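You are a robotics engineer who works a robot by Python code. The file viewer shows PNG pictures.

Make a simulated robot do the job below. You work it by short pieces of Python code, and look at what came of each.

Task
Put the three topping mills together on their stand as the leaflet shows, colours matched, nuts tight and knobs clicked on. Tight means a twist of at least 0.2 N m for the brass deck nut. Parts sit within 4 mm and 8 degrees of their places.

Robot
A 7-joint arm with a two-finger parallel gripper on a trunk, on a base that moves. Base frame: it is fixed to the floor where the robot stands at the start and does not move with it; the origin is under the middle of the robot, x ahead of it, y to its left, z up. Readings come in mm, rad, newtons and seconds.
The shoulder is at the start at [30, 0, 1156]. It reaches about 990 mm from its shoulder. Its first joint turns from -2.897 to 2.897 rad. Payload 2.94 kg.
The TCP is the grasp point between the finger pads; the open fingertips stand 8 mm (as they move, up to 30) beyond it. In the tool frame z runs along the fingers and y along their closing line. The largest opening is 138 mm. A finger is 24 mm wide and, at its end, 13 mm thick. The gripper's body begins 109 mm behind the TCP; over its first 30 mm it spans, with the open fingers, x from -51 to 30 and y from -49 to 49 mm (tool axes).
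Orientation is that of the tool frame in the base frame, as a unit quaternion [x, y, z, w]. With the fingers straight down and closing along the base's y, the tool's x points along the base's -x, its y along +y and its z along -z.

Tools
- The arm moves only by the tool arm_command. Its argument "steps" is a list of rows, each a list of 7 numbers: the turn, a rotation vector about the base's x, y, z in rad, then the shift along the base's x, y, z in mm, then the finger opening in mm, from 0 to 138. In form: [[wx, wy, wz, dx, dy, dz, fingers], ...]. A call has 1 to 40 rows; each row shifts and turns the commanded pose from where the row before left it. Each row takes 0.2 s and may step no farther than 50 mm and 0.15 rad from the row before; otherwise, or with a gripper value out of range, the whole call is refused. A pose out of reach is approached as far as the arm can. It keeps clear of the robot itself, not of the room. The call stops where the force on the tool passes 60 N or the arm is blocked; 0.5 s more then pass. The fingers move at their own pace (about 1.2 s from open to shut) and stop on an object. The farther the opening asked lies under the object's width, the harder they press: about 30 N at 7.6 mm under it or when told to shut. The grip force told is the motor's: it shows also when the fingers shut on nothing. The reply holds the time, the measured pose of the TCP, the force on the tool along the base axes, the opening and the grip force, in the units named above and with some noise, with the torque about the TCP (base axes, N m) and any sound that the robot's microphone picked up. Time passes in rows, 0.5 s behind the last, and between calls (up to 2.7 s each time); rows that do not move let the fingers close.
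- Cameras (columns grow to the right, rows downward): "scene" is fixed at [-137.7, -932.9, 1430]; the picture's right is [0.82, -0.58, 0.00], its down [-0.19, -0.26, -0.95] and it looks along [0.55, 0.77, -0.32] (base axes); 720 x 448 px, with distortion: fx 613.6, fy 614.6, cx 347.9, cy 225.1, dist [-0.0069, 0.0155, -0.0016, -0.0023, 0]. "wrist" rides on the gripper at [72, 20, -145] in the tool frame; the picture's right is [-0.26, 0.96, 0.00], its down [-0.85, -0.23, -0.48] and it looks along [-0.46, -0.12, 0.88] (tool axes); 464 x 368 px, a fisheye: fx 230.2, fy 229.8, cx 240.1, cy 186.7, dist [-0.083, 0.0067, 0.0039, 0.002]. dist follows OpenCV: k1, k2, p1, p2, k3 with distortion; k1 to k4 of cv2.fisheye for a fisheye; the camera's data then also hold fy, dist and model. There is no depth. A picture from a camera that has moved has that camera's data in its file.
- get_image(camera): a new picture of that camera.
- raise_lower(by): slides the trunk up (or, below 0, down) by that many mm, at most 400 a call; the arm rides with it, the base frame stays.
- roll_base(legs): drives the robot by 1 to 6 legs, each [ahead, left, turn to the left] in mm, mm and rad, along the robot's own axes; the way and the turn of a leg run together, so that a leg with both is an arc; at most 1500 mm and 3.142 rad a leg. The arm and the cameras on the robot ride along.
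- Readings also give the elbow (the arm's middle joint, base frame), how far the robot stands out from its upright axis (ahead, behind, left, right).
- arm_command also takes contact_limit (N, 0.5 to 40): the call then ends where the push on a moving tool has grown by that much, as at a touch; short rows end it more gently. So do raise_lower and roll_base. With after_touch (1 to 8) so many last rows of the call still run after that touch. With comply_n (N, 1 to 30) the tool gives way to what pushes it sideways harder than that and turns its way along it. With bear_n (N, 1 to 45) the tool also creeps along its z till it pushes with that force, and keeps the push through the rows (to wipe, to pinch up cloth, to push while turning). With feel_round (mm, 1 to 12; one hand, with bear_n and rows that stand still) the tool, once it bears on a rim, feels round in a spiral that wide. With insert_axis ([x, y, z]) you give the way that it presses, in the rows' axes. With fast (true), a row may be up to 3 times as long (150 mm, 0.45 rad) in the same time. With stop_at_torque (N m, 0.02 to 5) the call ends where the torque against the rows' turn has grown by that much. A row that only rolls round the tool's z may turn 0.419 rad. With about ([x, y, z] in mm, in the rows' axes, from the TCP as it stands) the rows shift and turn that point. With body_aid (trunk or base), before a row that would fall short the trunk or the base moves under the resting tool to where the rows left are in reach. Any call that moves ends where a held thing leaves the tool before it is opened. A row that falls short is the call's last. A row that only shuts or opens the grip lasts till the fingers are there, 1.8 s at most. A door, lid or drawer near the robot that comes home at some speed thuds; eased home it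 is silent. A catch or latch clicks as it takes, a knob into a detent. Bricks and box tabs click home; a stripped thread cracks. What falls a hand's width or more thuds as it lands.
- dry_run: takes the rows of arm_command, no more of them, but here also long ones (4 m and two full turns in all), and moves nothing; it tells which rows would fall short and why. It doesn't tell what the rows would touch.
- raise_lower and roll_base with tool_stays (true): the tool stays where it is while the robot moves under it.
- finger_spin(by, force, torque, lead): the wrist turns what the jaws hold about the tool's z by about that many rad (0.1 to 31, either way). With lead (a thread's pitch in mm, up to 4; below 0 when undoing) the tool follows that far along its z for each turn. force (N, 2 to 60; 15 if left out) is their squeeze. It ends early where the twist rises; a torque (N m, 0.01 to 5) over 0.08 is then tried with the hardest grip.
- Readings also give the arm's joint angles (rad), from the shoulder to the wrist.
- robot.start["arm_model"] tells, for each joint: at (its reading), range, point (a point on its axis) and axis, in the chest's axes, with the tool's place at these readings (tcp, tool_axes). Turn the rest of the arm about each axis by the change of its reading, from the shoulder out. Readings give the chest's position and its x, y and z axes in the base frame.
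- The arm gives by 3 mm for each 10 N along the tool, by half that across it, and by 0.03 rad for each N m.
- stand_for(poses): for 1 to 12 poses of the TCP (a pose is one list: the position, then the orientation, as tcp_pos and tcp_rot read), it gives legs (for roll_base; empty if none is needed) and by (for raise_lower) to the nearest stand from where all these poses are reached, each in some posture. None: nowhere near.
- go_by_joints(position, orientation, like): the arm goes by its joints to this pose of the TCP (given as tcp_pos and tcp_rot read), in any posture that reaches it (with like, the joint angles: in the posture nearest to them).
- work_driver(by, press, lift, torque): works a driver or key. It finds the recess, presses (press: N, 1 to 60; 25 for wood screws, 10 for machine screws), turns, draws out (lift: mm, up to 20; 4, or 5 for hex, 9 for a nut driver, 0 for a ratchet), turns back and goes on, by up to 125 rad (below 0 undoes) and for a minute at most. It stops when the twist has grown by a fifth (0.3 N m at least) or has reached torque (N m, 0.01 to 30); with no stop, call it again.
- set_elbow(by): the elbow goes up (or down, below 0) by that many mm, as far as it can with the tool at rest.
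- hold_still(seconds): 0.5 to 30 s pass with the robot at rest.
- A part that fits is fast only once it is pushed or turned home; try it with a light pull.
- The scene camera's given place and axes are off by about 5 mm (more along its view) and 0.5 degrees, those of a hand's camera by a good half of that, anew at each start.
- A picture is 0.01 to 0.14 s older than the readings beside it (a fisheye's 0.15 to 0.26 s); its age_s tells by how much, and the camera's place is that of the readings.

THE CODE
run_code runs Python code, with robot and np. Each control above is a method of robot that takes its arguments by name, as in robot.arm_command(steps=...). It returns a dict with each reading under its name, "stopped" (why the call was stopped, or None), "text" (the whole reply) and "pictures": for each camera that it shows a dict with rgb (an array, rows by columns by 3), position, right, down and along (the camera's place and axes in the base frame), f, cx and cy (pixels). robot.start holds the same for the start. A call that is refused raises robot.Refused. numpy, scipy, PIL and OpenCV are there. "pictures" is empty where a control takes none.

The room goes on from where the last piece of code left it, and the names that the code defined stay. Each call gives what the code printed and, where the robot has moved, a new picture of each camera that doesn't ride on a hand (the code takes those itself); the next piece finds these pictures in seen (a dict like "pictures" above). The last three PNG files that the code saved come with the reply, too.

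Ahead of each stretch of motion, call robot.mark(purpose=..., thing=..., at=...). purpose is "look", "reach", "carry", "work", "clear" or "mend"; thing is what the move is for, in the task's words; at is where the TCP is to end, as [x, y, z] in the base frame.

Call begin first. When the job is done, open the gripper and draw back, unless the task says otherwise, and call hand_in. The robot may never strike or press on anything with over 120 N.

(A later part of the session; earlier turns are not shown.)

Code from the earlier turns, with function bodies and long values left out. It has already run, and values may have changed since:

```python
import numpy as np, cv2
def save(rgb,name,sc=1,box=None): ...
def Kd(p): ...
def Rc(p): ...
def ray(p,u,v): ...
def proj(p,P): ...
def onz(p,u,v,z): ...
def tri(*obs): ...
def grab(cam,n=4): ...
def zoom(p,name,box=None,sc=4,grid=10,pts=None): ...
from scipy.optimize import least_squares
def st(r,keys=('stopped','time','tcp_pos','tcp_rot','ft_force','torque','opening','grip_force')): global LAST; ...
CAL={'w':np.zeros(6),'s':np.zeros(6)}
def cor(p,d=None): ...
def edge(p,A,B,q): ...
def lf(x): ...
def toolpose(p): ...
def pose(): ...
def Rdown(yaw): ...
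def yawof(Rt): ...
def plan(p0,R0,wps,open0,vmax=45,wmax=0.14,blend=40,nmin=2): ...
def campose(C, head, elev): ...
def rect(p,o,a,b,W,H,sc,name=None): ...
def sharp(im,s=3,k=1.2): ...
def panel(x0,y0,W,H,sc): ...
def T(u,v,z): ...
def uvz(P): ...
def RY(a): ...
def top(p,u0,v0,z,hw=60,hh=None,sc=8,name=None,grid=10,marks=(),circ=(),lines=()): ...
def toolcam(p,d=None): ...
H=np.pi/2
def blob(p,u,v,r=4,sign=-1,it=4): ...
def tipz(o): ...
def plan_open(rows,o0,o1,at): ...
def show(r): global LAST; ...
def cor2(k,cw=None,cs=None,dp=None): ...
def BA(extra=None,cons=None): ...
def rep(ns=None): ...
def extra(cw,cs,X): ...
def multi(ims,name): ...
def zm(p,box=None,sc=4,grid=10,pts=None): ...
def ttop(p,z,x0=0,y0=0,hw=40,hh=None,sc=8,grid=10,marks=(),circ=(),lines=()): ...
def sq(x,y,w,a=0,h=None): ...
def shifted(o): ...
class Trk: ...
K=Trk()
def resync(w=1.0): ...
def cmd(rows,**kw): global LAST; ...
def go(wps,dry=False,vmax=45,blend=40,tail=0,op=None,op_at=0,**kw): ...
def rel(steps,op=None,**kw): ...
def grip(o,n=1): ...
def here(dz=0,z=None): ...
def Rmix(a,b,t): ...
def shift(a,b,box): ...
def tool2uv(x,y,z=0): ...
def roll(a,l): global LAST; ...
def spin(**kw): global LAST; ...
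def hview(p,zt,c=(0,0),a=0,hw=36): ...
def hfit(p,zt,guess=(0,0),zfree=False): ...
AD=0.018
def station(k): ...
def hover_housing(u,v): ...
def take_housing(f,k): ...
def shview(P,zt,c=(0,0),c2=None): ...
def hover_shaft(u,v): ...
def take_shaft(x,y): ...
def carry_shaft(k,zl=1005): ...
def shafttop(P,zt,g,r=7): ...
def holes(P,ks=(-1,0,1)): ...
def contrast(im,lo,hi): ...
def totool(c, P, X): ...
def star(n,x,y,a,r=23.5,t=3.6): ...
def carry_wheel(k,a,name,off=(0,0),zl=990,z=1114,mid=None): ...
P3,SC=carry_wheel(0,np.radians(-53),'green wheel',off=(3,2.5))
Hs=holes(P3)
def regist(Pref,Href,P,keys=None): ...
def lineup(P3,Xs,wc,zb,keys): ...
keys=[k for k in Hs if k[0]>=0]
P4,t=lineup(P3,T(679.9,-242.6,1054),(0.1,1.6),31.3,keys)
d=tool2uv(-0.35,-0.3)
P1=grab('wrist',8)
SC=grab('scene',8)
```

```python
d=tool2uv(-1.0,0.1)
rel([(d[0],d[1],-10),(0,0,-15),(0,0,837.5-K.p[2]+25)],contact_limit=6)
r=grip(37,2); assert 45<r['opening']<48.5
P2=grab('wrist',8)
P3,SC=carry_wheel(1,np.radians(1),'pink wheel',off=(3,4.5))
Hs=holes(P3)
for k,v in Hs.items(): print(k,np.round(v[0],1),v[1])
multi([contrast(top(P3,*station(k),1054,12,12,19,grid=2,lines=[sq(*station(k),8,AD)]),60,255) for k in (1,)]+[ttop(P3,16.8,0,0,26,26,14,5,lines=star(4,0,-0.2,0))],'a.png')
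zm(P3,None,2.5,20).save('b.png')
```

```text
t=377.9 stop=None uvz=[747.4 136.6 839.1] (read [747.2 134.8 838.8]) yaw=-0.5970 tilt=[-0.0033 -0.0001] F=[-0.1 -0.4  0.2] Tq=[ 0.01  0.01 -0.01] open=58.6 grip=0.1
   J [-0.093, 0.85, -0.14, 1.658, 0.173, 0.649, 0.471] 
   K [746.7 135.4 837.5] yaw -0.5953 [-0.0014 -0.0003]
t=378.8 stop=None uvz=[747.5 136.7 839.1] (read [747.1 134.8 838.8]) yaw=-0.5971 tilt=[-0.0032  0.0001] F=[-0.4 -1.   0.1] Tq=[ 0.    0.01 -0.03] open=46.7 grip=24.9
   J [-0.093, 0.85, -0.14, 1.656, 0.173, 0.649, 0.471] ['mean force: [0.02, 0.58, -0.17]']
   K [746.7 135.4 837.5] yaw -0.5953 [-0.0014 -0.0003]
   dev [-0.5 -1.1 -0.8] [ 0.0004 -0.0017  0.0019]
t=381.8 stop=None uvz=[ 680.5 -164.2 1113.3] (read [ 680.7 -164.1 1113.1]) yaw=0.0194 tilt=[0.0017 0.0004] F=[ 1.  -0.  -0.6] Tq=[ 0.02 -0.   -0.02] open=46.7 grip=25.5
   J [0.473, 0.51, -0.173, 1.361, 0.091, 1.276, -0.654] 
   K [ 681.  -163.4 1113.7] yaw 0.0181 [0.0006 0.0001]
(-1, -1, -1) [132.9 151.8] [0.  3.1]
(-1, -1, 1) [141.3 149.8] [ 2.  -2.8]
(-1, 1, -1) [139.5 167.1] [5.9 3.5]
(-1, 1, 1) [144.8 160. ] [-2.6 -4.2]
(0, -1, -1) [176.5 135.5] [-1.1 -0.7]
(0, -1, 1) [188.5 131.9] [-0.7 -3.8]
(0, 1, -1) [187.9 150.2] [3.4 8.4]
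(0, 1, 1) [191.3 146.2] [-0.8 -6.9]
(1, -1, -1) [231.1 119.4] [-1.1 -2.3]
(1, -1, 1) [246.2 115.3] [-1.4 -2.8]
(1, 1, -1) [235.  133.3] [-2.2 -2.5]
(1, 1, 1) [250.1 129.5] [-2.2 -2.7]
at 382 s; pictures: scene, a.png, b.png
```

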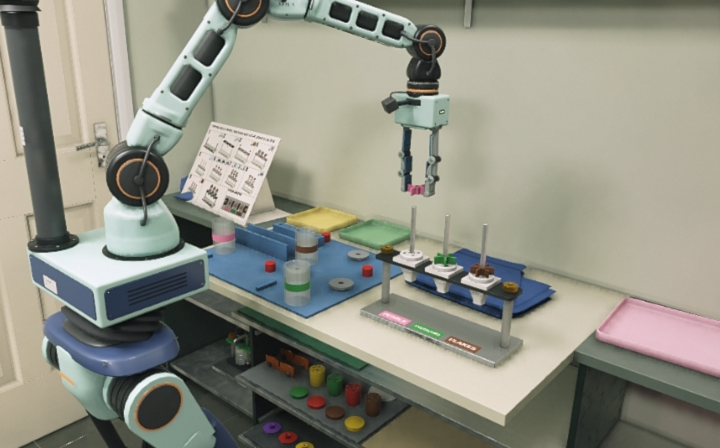

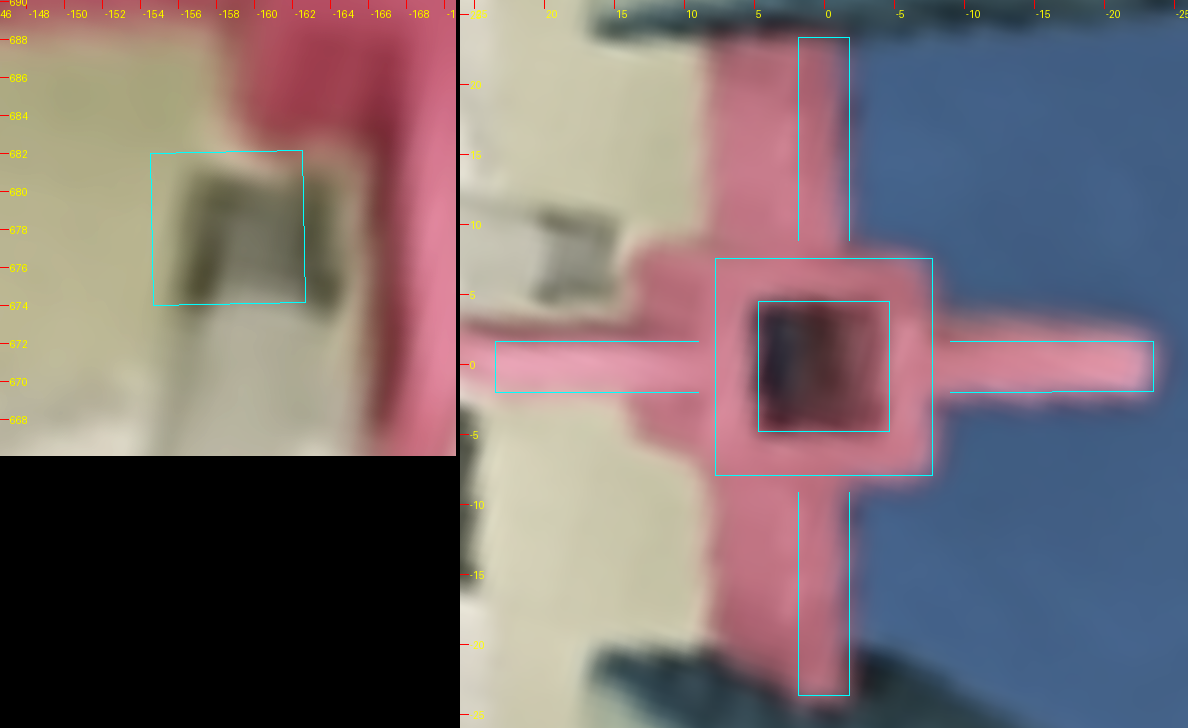

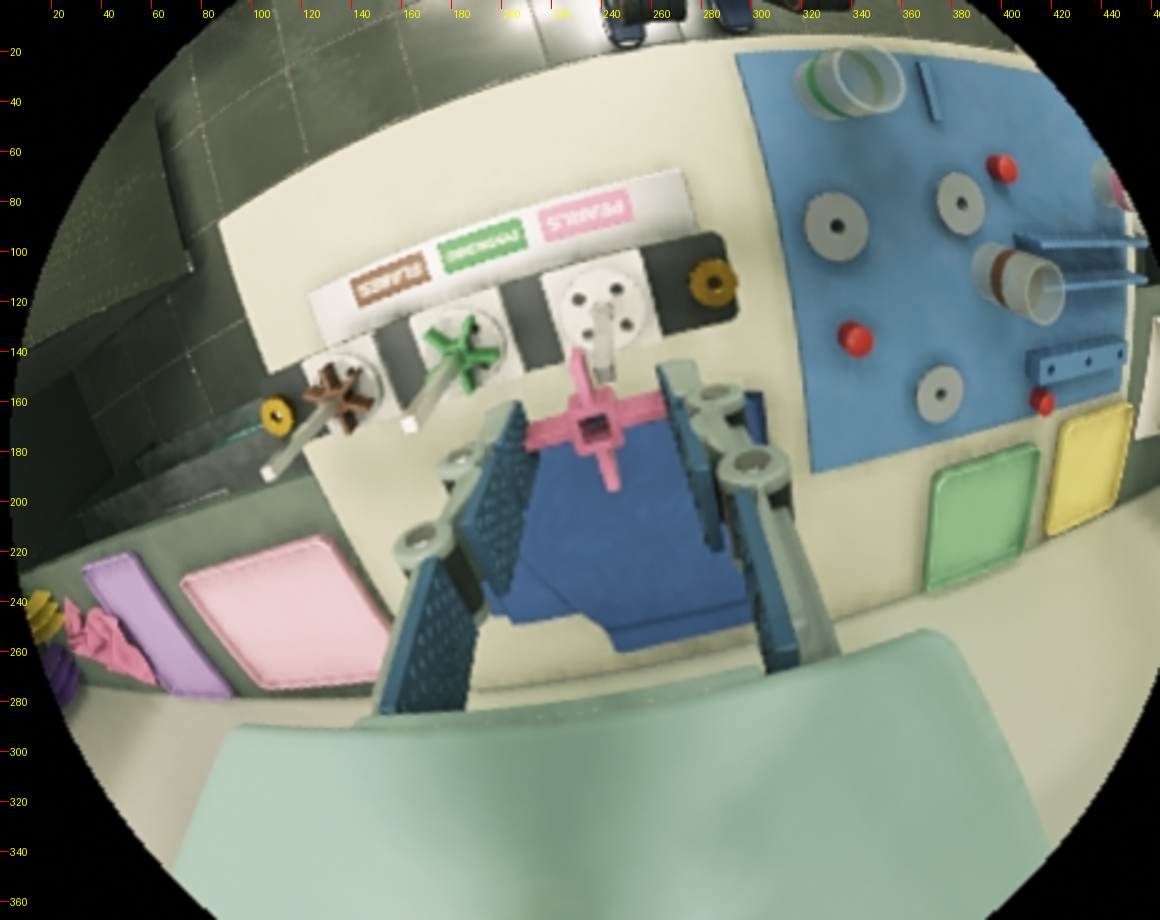

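```python
keys=[k for k in Hs if k[0]==1]
P4,t=lineup(P3,T(677.1,-160.25,1054),(0.3,-0.1),31.3,keys)
g=[shafttop(P,totool(cor(P),P,T(*station(0),1054))[2],totool(cor(P),P,T(*station(0),1054))[:2],5)[0] for P in (P3,P4)]; print('green top in tool',g,g[1]-g[0])
multi([ttop(P4,17.3,0,0,26,26,12,5,lines=star(4,0.3,-0.1,0)),ttop(P4,75,0,0,26,26,12,5,lines=[sq(0.3,-0.1,8)])],'a.png')
```

```text
shaft in tool [ 3.44  3.99 59.31]
t=382.8 stop=None uvz=[ 676.6 -159.7 1091.2] (read [ 676.8 -159.5 1091.2]) yaw=0.0174 tilt=[0.002  0.0012] F=[0.  1.1 0.4] Tq=[-0.03 -0.03 -0.01] open=46.7 grip=25.5
   J [0.466, 0.508, -0.171, 1.433, 0.091, 1.206, -0.651] 
   K [ 677.8 -159.4 1090.2] yaw 0.0181 [0.0006 0.0001]
reg 3 [-1.1422 -0.5717  0.4298  0.0002 -0.0003 -0.0002] rms 0.056999999999999995
shaft in tool [-1.07  0.48 36.56] offset [-1.37  0.58]
green top in tool [array([  4.44, -81.09]), array([ -0.64, -85.59])] [-5.08 -4.5 ]
at 383 s; pictures: scene, a.png
```

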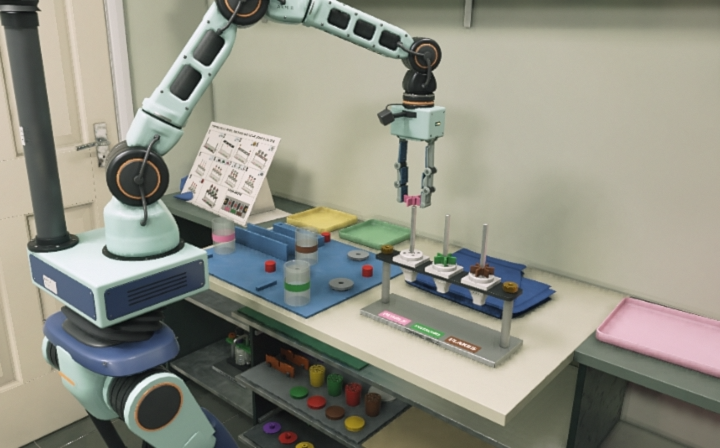

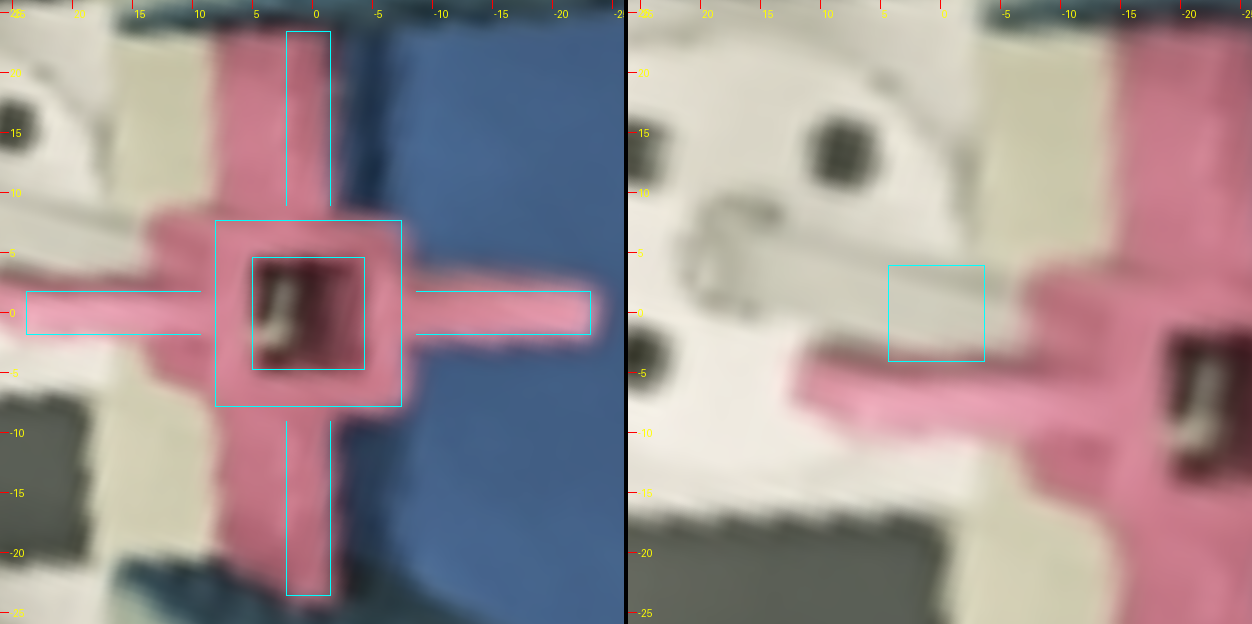

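```python
d=tool2uv(-1.4,0.3)
rel([(d[0],d[1],-1.5),(0,0,-1.5)]+[(0,0,-2)]*4+[(0,0,-5)]+[(0,0,-10)]*8+[(0,0,-4)]*3+[(0,0,-2)]*4,contact_limit=4)
SC=grab('scene',10)
zm(SC,(380,185,505,300),7,5).save('b.png')
```

```text
t=389.2 stop=stopped in row 21: the force on the tool changed by as much as was asked; the commanded pose now lies on the row's line, as far along as the tool got uvz=[ 679.1 -159.4  980.8] (read [ 678.8 -158.4  980.9]) yaw=0.0203 tilt=[0.0013 0.0004] F=[-0.1  0.2 -0.4] Tq=[-0.   -0.02 -0.03] open=46.7 grip=25.0
   J [0.475, 0.632, -0.152, 1.562, 0.113, 0.955, -0.667] ["stopped in row 21: the force on the tool changed by as much as was asked; the commanded pose now lies on the row's line, as far along as the tool got"]
   K [ 679.  -158.9  980.8] yaw 0.0203 [0.0013 0.0004]
at 389 s; pictures: scene, b.png
```

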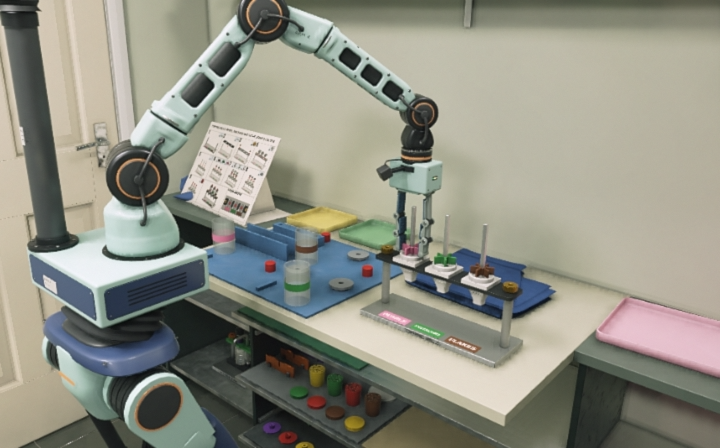

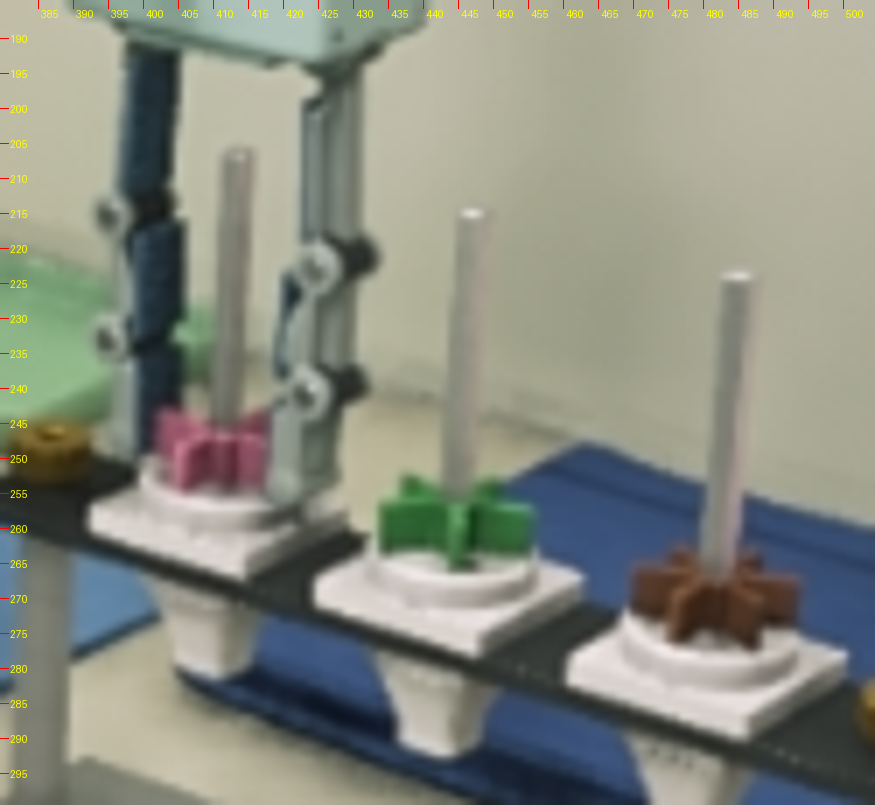

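```python
robot.mark(purpose='clear',thing='pink wheel',at=here(z=1100).tolist())
grip(60)
robot.mark(purpose='reach',thing='brown hopper',at=T(727,218,875).tolist())
go([(here(z=1112),),(T(705,30,1090),RY(-0.9)),(T(726,205,990),RY(-H)),(T(727,218,938),)],blend=22,op=74,op_at=4)
P1=grab('wrist',8)
def hopview(P,zt,c=(0,0),hw=40,sc=8.5):
    return [ttop(P,z,0,0,hw,hw,sc,5,circ=[(c[0],c[1],29.5),(c[0],c[1],26)]) for z in (zt,zt+90)]
multi(hopview(P1,K.p[2]-896),'a.png')
```

```text
t=389.7 stop=None uvz=[ 679.1 -159.4  980.8] (read [ 678.7 -158.3  980.9]) yaw=0.0203 tilt=[0.0011 0.0005] F=[-0.6 -0.6 -0.3] Tq=[ 0.    0.   -0.01] open=60.2 grip=0.1
   J [0.475, 0.634, -0.152, 1.562, 0.113, 0.955, -0.667] ['mean force: [0.15, 0.03, -0.21]']
   K [ 679.  -158.9  980.8] yaw 0.0203 [0.0013 0.0004]
   dev [-0.9  2.8 -0.9] [-0.0014 -0.0037  0.0016]
t=393.7 stop=None uvz=[726.  222.2 937.3] (read [726.1 219.3 936.8]) yaw=-1.5692 tilt=[ 0.0037 -0.0014] F=[ 0.1  0.3 -0.7] Tq=[-0.03  0.03  0.04] open=74.1 grip=0.1
   J [-0.367, 0.644, -0.279, 1.716, 0.225, 0.813, 1.569] 
   K [726.5 219.4 937.5] yaw -1.57 [ 0.0019 -0.0007]
at 394 s; pictures: scene, a.png
```

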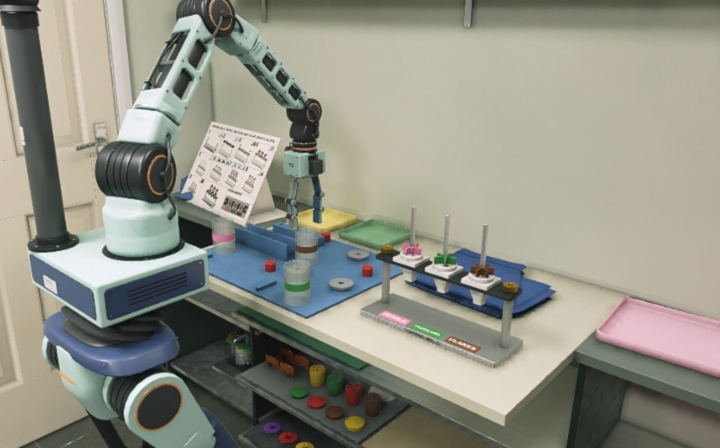

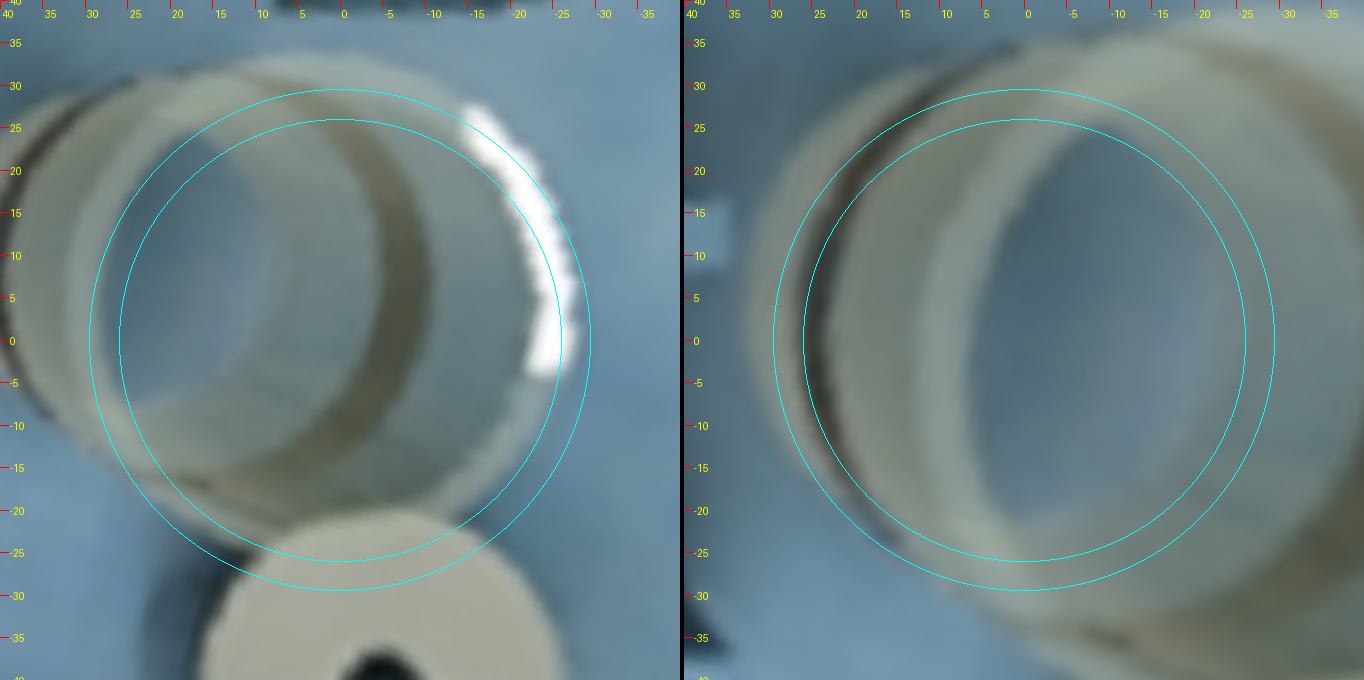

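```python
def take_hopper(x,y):
    d=tool2uv(x,y)
    go([(K.p+T(d[0],d[1],-9),),(K.p+T(d[0],d[1],875-K.p[2]),)],vmax=22,blend=4)
    r=grip(53,2); 
    P=grab('wrist',8); multi(hopview(P,K.p[2]-896),'a.png'); return P
P2=take_hopper(2.8,4.7)
```

```text
dev [ 0.6 -0.1  0.7] [-0.0012  0.0011  0.0005]
t=395.0 stop=None uvz=[731.5 222.1 876.5] (read [732.1 222.1 874.8]) yaw=-1.5695 tilt=[ 0.0008 -0.0019] F=[ 0.8 -0.2 -0.7] Tq=[-0.01 -0.03  0.01] open=74.1 grip=0.0
   J [-0.34, 0.77, -0.248, 1.698, 0.264, 0.707, 1.543] 
   K [731.4 222.2 875.2] yaw -1.5698 [ 0.0015 -0.0011]
t=396.1 stop=None uvz=[731.6 222.3 876.6] (read [732.3 222.3 874.9]) yaw=-1.5697 tilt=[ 0.0003 -0.0018] F=[ 0.6 -0.1  0. ] Tq=[ 0.    0.   -0.01] open=59.1 grip=18.4
   J [-0.34, 0.77, -0.248, 1.696, 0.264, 0.707, 1.543] ['mean force: [0.1, 0.11, -0.09]']
   K [731.4 222.2 875.2] yaw -1.5698 [ 0.0015 -0.0011]
at 396 s; pictures: scene, a.png
```

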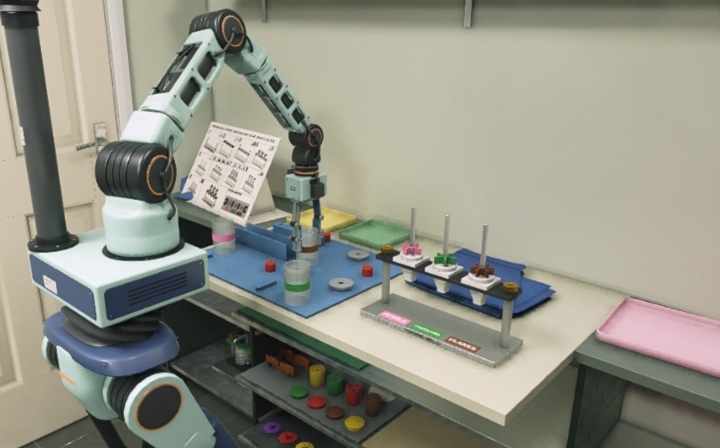

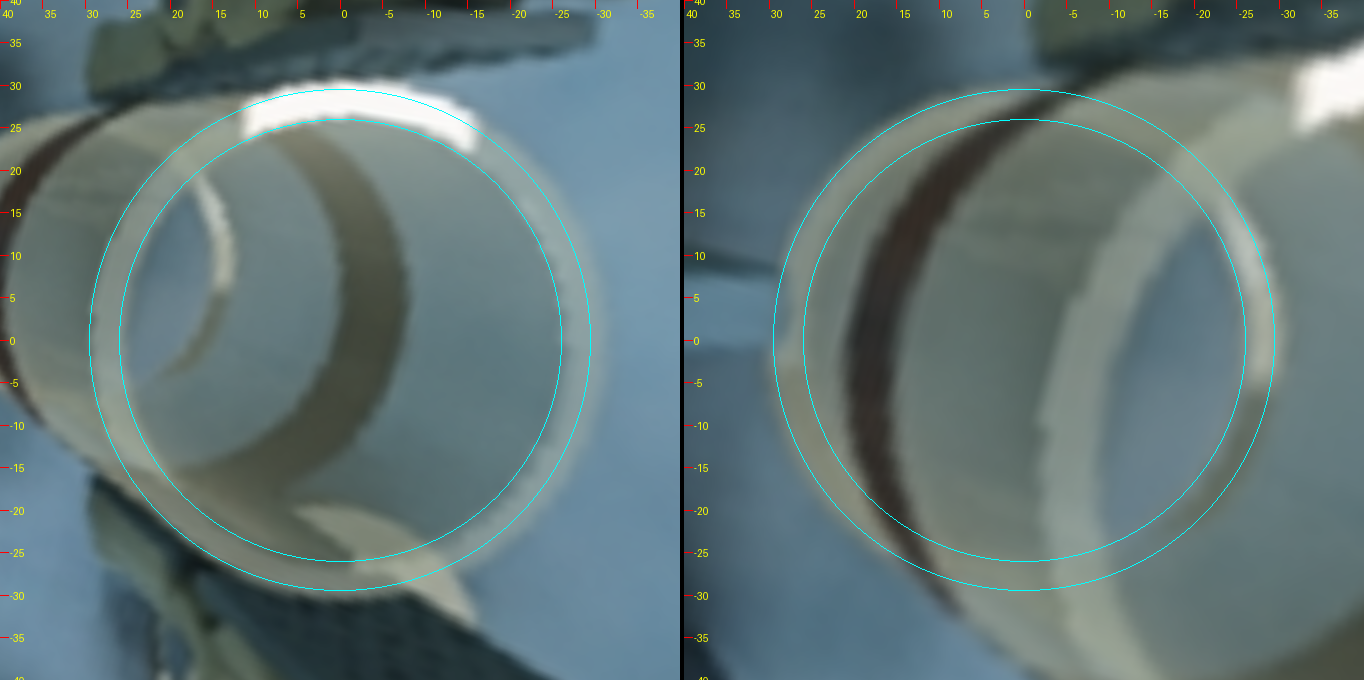

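```python
def carry_hopper(k,name,zl=1020):
    s=station(k); robot.mark(purpose='carry',thing=name,at=T(*s,1009).tolist())
    u0,v0,_=uvz(K.p); dirn=np.array([u0,v0])-np.array([s[0],-158]); dirn/=np.linalg.norm(dirn)
    w=np.array([s[0],-158])+dirn*110
    go([(here(z=zl),),(T(*w,1146),RY(-H+AD)),(T(*s,1146),),(T(*s,1043),)],blend=16,tail=1)
    P=grab('wrist',10); SC=grab('scene',8)
    zt=K.p[2]
    multi([ttop(P,zt-939.5,0,0,40,40,9,5,lines=[sq(0,0,58)],circ=[(0,0,25.2)]),ttop(P,69.2,0,0,36,36,9,5,circ=[(0,0,30),(0,0,26)])],'a.png')
    q=proj(cor(SC),T(*s,975))[0]; zm(SC,(q[0]-30,q[1]-45,q[0]+30,q[1]+30),10,5).save('b.png')
    return P,SC
P3,SC=carry_hopper(-1,'brown hopper')
```

```text
dev [ 0.2 -0.4 -0.1] [0.0044 0.0038 0.0038]
t=400.7 stop=None uvz=[ 680.7 -328.1 1043.4] (read [ 682.1 -329.9 1042.5]) yaw=-1.5490 tilt=[-0.0038  0.0044] F=[ 0.6  0.1 -0.2] Tq=[-0.01  0.03  0.03] open=59.1 grip=17.9
   J [0.628, 0.939, -0.415, 0.86, 0.335, 1.4, 0.621] 
   K [ 681.2 -328.7 1043. ] yaw -1.5519 [-0.001   0.0011]
at 401 s; pictures: scene, a.png, b.png
```

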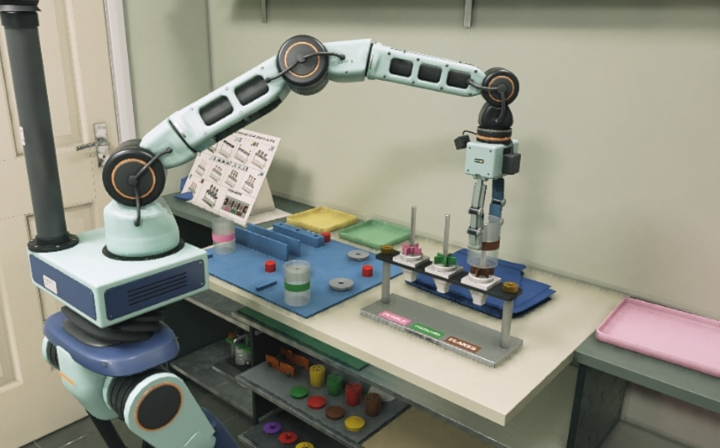

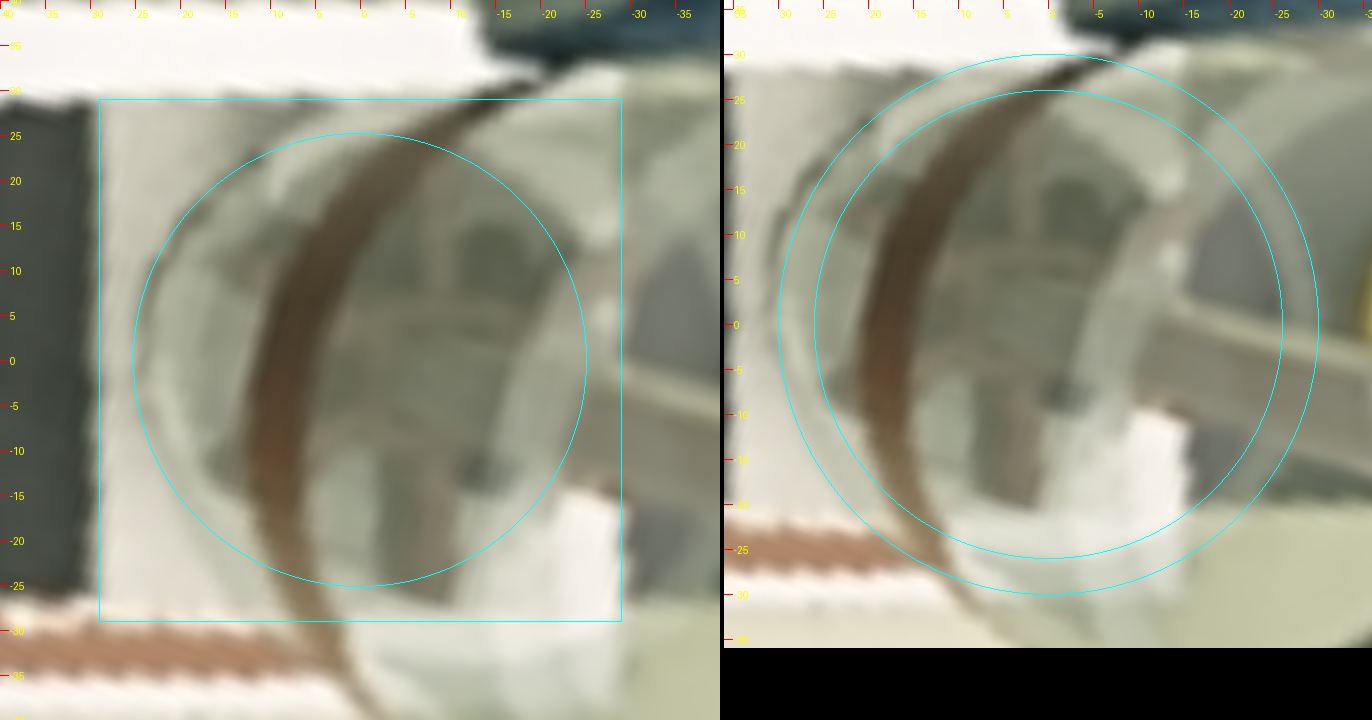

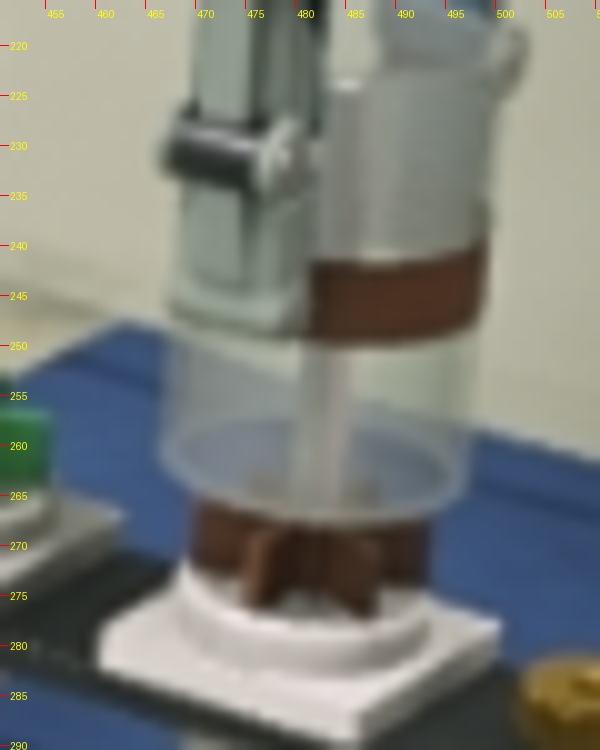

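```python
rel([(-0.4,-0.5,-6),(0,0,-6),(0,0,-6),(0,0,-4)]+[(0,0,-3)]*3+[(0,0,-2)]*4,contact_limit=5)
SC=grab('scene',8); zm(SC,(450,215,510,300),10,5).save('b.png')
```

```text
t=403.8 stop=stopped in row 11: the force on the tool changed by as much as was asked; the commanded pose now lies on the row's line, as far along as the tool got uvz=[ 682.2 -328.8 1009.3] (read [ 682.6 -331.6 1008.2]) yaw=-1.5505 tilt=[-0.0014  0.0034] F=[ 0.4 -0.6  1. ] Tq=[-0.02 -0.04  0.  ] open=59.1 grip=17.4
   J [0.623, 0.962, -0.407, 0.916, 0.34, 1.321, 0.611] ["stopped in row 11: the force on the tool changed by as much as was asked; the commanded pose now lies on the row's line, as far along as the tool got"]
   K [ 682.4 -330.2 1008.7] yaw -1.5505 [-0.0014  0.0034]
at 404 s; pictures: scene, b.png
```

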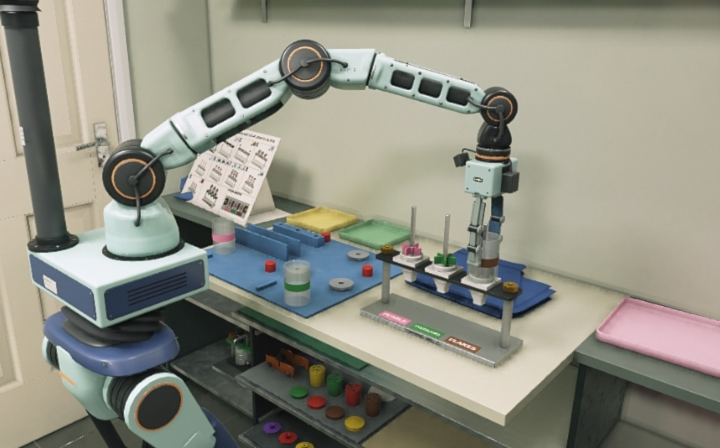

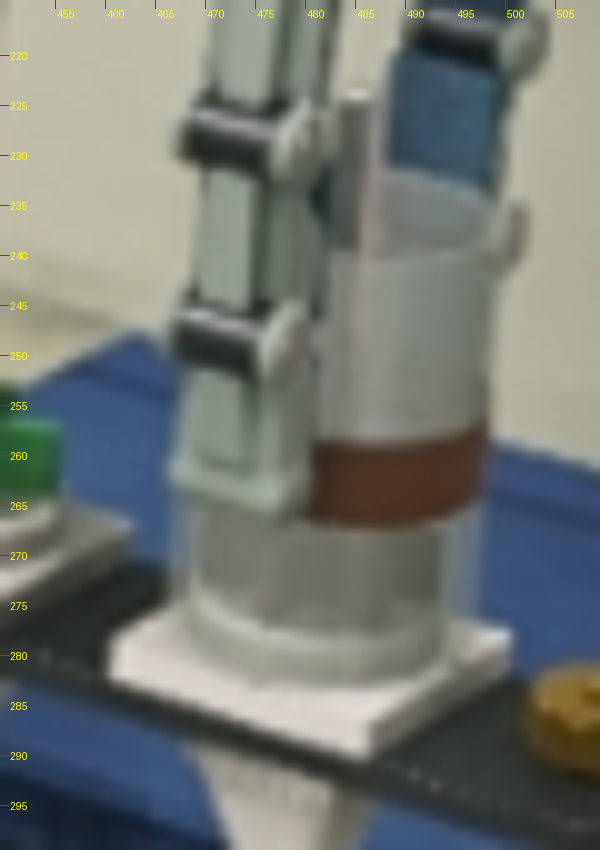

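```python
def hover_hopper(u,v,name,prev):
    robot.mark(purpose='clear',thing=prev,at=here(z=1100).tolist())
    grip(74)
    robot.mark(purpose='reach',thing=name,at=T(u,v,875).tolist())
    u0,v0,_=uvz(K.p); e=np.array([u,v]); d=e-np.array([u0,v0]); L=np.linalg.norm(d); d/=L
    m=np.array([u0,v0])+d*max((-90-v0)/d[1],0.45*L)
    go([(here(z=1110),),(T(*m,1100),RY(-H)),(T(*(e-d*12),990),),(T(u,v,940),)],blend=22)
    P=grab('wrist',8); multi(hopview(P,K.p[2]-898.5),'a.png'); return P
def hopview(P,zt,c=(0,0),hw=40,sc=8.5):
    return [ttop(P,z,0,0,hw,hw,sc,5,circ=[(c[0],c[1],30),(c[0],c[1],26)]) for z in (zt,zt+92.5)]
P1=hover_hopper(546,61,'green hopper','brown hopper')
```

```text
t=404.6 stop=None uvz=[ 682.2 -328.8 1009.3] (read [ 682.5 -331.5 1008.2]) yaw=-1.5505 tilt=[-0.0014  0.0035] F=[ 0.  -0.3  0.1] Tq=[ 0.02 -0.01 -0.02] open=73.5 grip=0.1
   J [0.623, 0.962, -0.407, 0.916, 0.34, 1.321, 0.611] ['mean force: [0.19, -0.09, 0.37]']
   K [ 682.4 -330.2 1008.7] yaw -1.5505 [-0.0014  0.0034]
   dev [-1.4  0.4 -0.9] [-0.0006 -0.0019 -0.0045]
t=408.0 stop=None uvz=[544.7  62.1 939.3] (read [544.5  60.7 938.9]) yaw=-1.5753 tilt=[ 0.0019 -0.0006] F=[-0.3  0.2  0.1] Tq=[-0.   -0.02 -0.01] open=73.5 grip=0.1
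   J [-0.054, 0.276, -0.311, 2.349, 0.161, 0.534, 1.208] 
   K [545.3  61.2 939.6] yaw -1.573 [ 0.001  -0.0003]
at 408 s; pictures: scene, a.png
```

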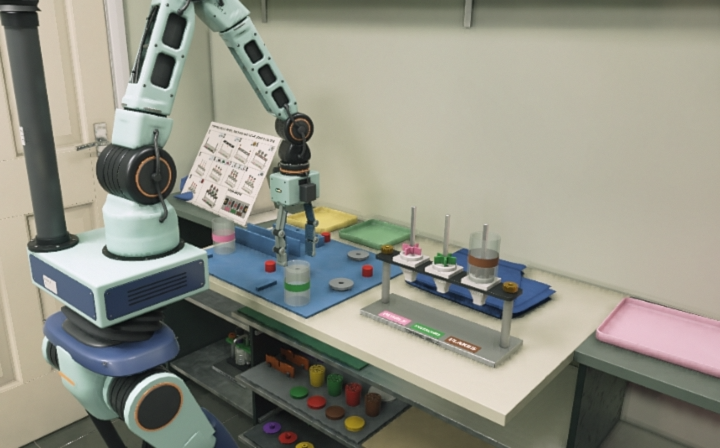

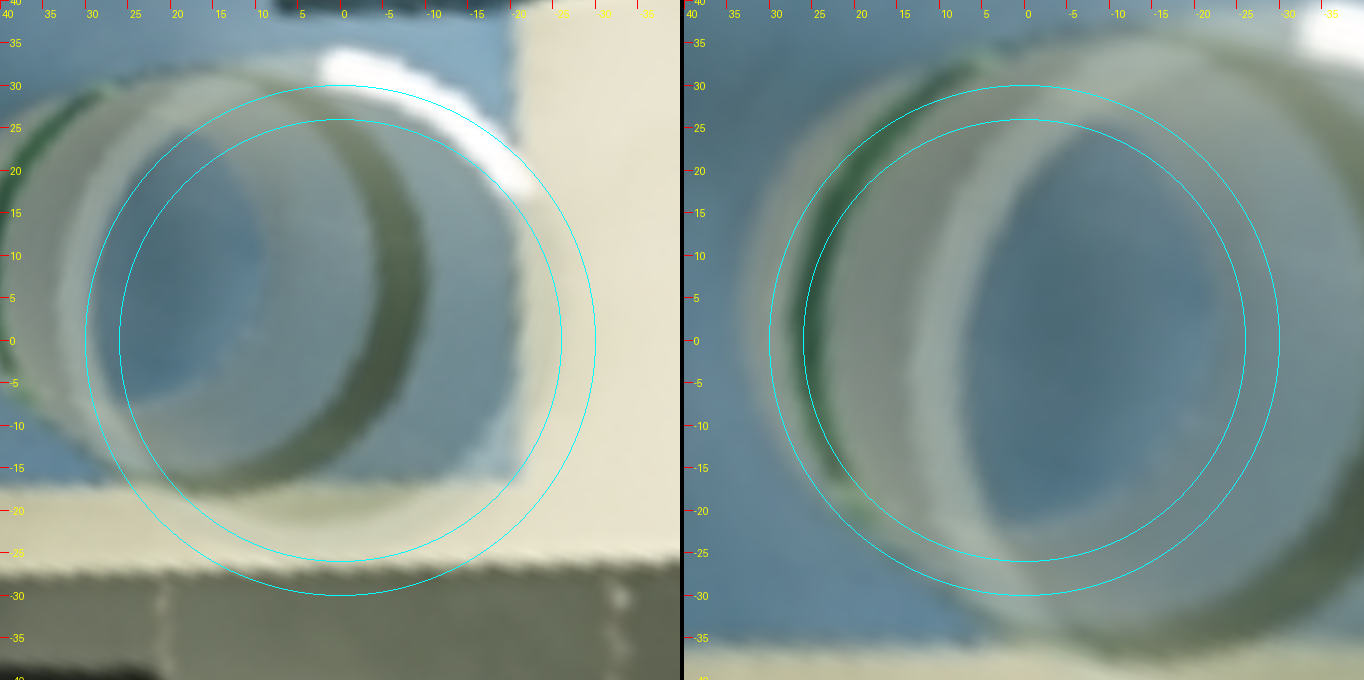

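```python
P2=take_hopper(3.4,4.4); assert 57<LAST['opening']<61
multi(hopview(P2,-23.5),'c.png')
P3,SC=carry_hopper(0,'green hopper')
```

```text
dev [ 1.   0.6 -0.9] [-0.0013  0.0001 -0.0025]
t=409.4 stop=None uvz=[550.9  65.3 874.1] (read [550.4  65.1 874.1]) yaw=-1.5755 tilt=[ 0.0009 -0.0016] F=[-0.5 -0.4  0.2] Tq=[0.03 0.03 0.01] open=73.5 grip=0.2
   J [0.023, 0.466, -0.215, 2.346, 0.278, 0.351, 1.114] 
   K [550.   64.8 874.7] yaw -1.5739 [ 0.001  -0.0007]
t=410.5 stop=None uvz=[550.8  65.2 874.2] (read [550.3  65.  874.1]) yaw=-1.5755 tilt=[ 0.0002 -0.0014] F=[-0.3 -0.1  0.8] Tq=[ 0.01 -0.    0.01] open=59.4 grip=20.7
   J [0.023, 0.466, -0.215, 2.346, 0.278, 0.353, 1.114] ['mean force: [0.02, 0.16, 0.14]']
   K [550.   64.8 874.7] yaw -1.5739 [ 0.001  -0.0007]
   dev [ 0.6 -0.7  0.4] [-0.0028 -0.0009 -0.0054]
t=414.2 stop=None uvz=[ 679.8 -243.8 1044.1] (read [ 680.7 -244.7 1042.7]) yaw=-1.5582 tilt=[ 0.0009 -0.0028] F=[-0.2  0.2 -0.3] Tq=[0.04 0.   0.02] open=59.4 grip=20.2
   J [0.435, 0.733, -0.45, 1.253, 0.312, 1.222, 0.682] 
   K [ 679.8 -243.8 1043.1] yaw -1.5541 [ 0.0002 -0.0007]
at 414 s; pictures: scene, c.png, a.png, b.png
```

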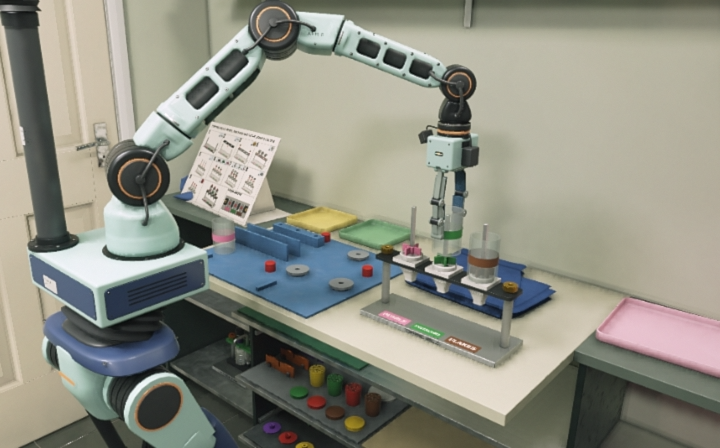

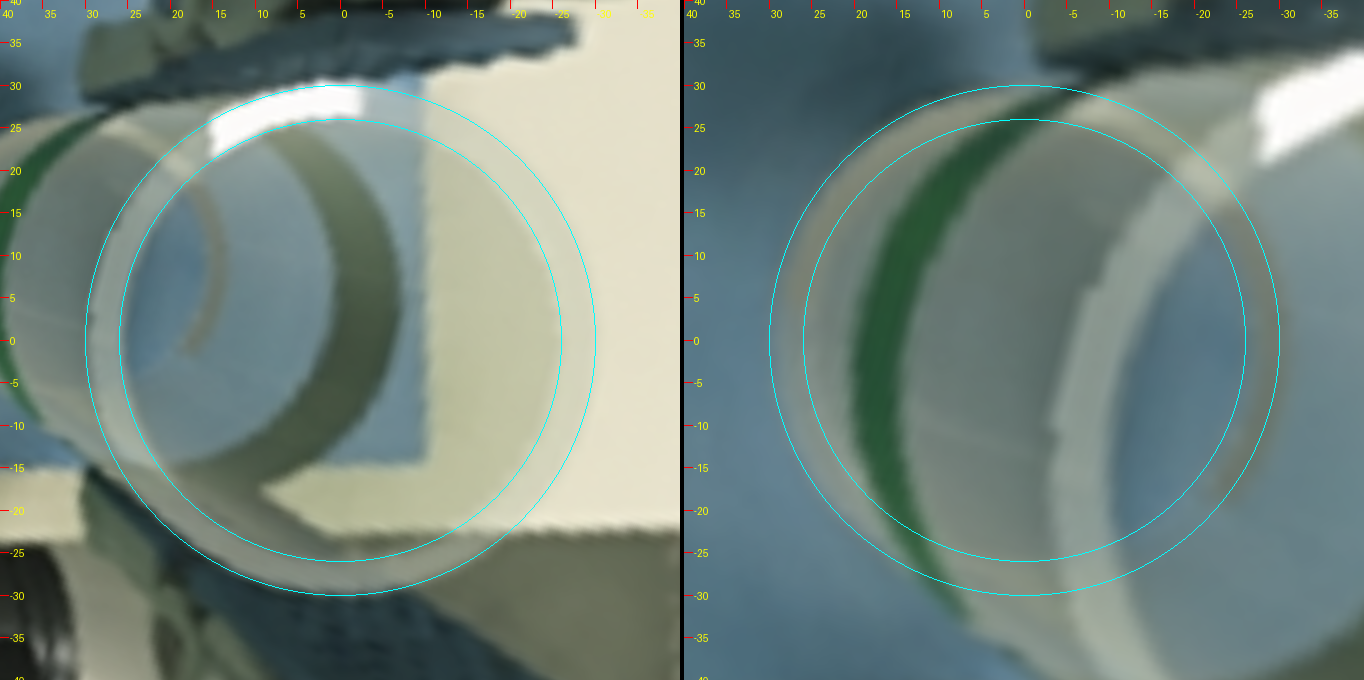

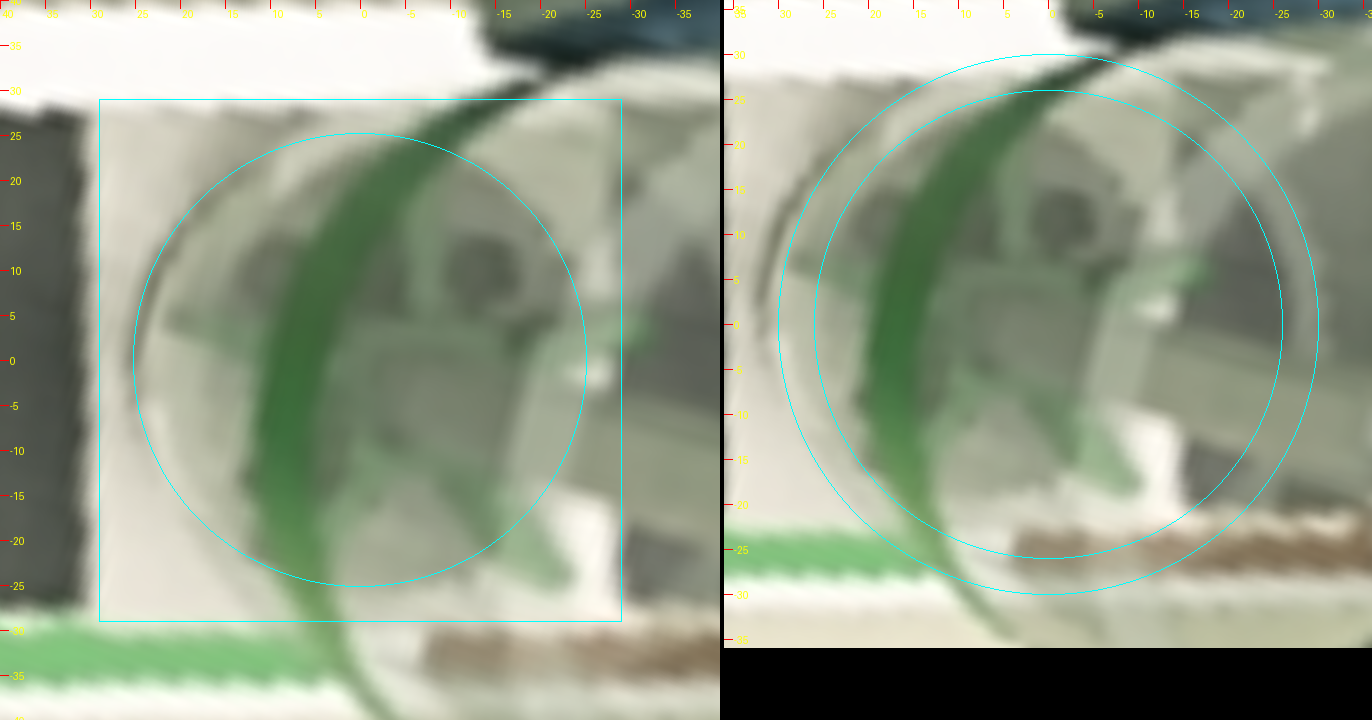

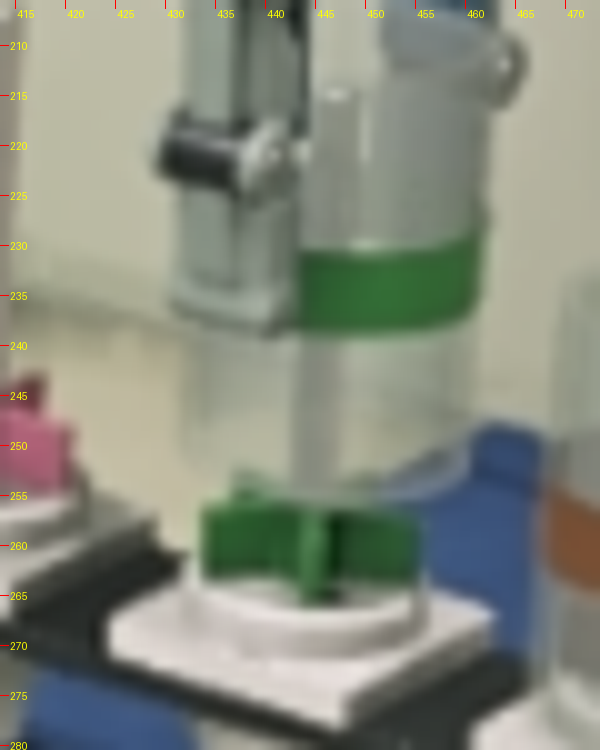

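```python
rel([(-1.1,1.0,-6),(0,0,-6),(0,0,-6),(0,0,-4)]+[(0,0,-3)]*3+[(0,0,-2)]*5,contact_limit=5)
SC=grab('scene',8); zm(SC,(415,205,510,300),8,5).save('b.png')
```

```text
t=417.2 stop=stopped in row 12: the force on the tool changed by as much as was asked; the commanded pose now lies on the row's line, as far along as the tool got uvz=[ 679.1 -243.1 1007.6] (read [ 677.6 -243.6 1007.9]) yaw=-1.5489 tilt=[ 0.0016 -0.0019] F=[ 0.1 -0.   0.4] Tq=[-0.04 -0.03  0.01] open=59.4 grip=20.2
   J [0.438, 0.764, -0.436, 1.306, 0.325, 1.14, 0.661] ["stopped in row 12: the force on the tool changed by as much as was asked; the commanded pose now lies on the row's line, as far along as the tool got"]
   K [ 678.3 -243.4 1007.8] yaw -1.5489 [ 0.0016 -0.0019]
at 417 s; pictures: scene, b.png
```

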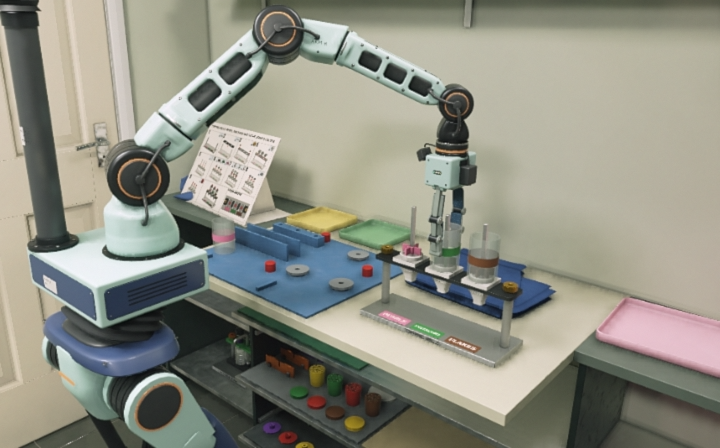

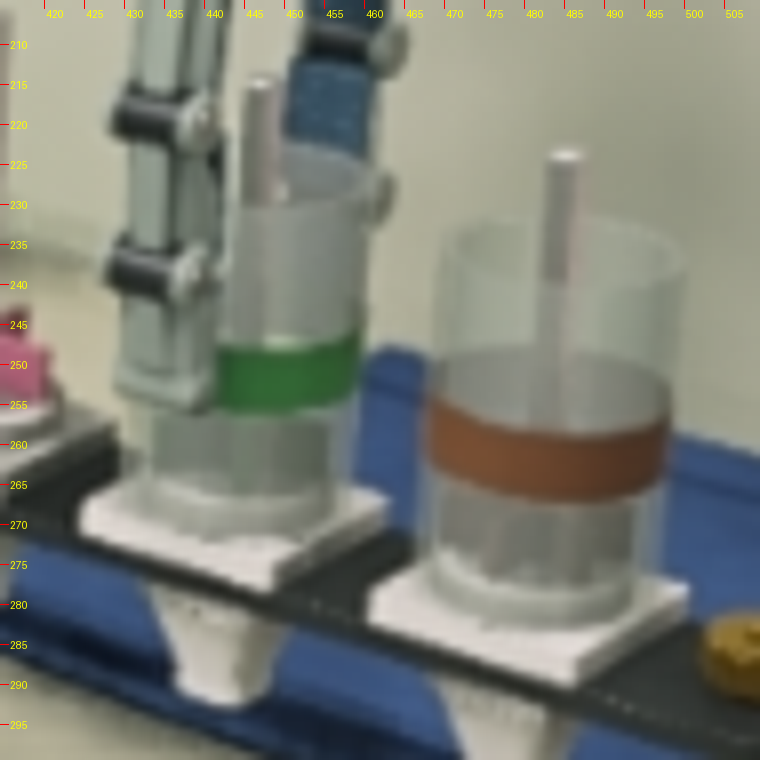

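```python
P1=hover_hopper(628,447,'pink hopper','green hopper')
```

```text
t=417.8 stop=None uvz=[ 679.1 -242.3 1007.1] (read [ 678.7 -242.8 1006.2]) yaw=-1.5477 tilt=[ 0.0014 -0.002 ] F=[ 0.4 -0.4  0. ] Tq=[ 0.03 -0.03  0.  ] open=73.6 grip=0.1
   J [0.436, 0.764, -0.436, 1.304, 0.325, 1.14, 0.663] ['mean force: [0.28, -0.21, 0.16]']
   K [ 678.3 -243.4 1007.8] yaw -1.5489 [ 0.0016 -0.0019]
   dev [ 1.6  0.2 -0.6] [ 0.0033  0.0005 -0.0065]
t=422.5 stop=None uvz=[629.2 447.8 940. ] (read [630.1 446.5 938.8]) yaw=-1.5773 tilt=[-0.0005  0.0033] F=[ 0.2 -0.8  0.1] Tq=[ 0.01 -0.03 -0.06] open=73.6 grip=0.2
   J [-0.75, 0.634, -0.148, 1.703, 0.124, 0.815, 2.136] 
   K [628.8 447.1 939.7] yaw -1.5741 [-0.0003  0.0017]
at 422 s; pictures: scene, a.png
```

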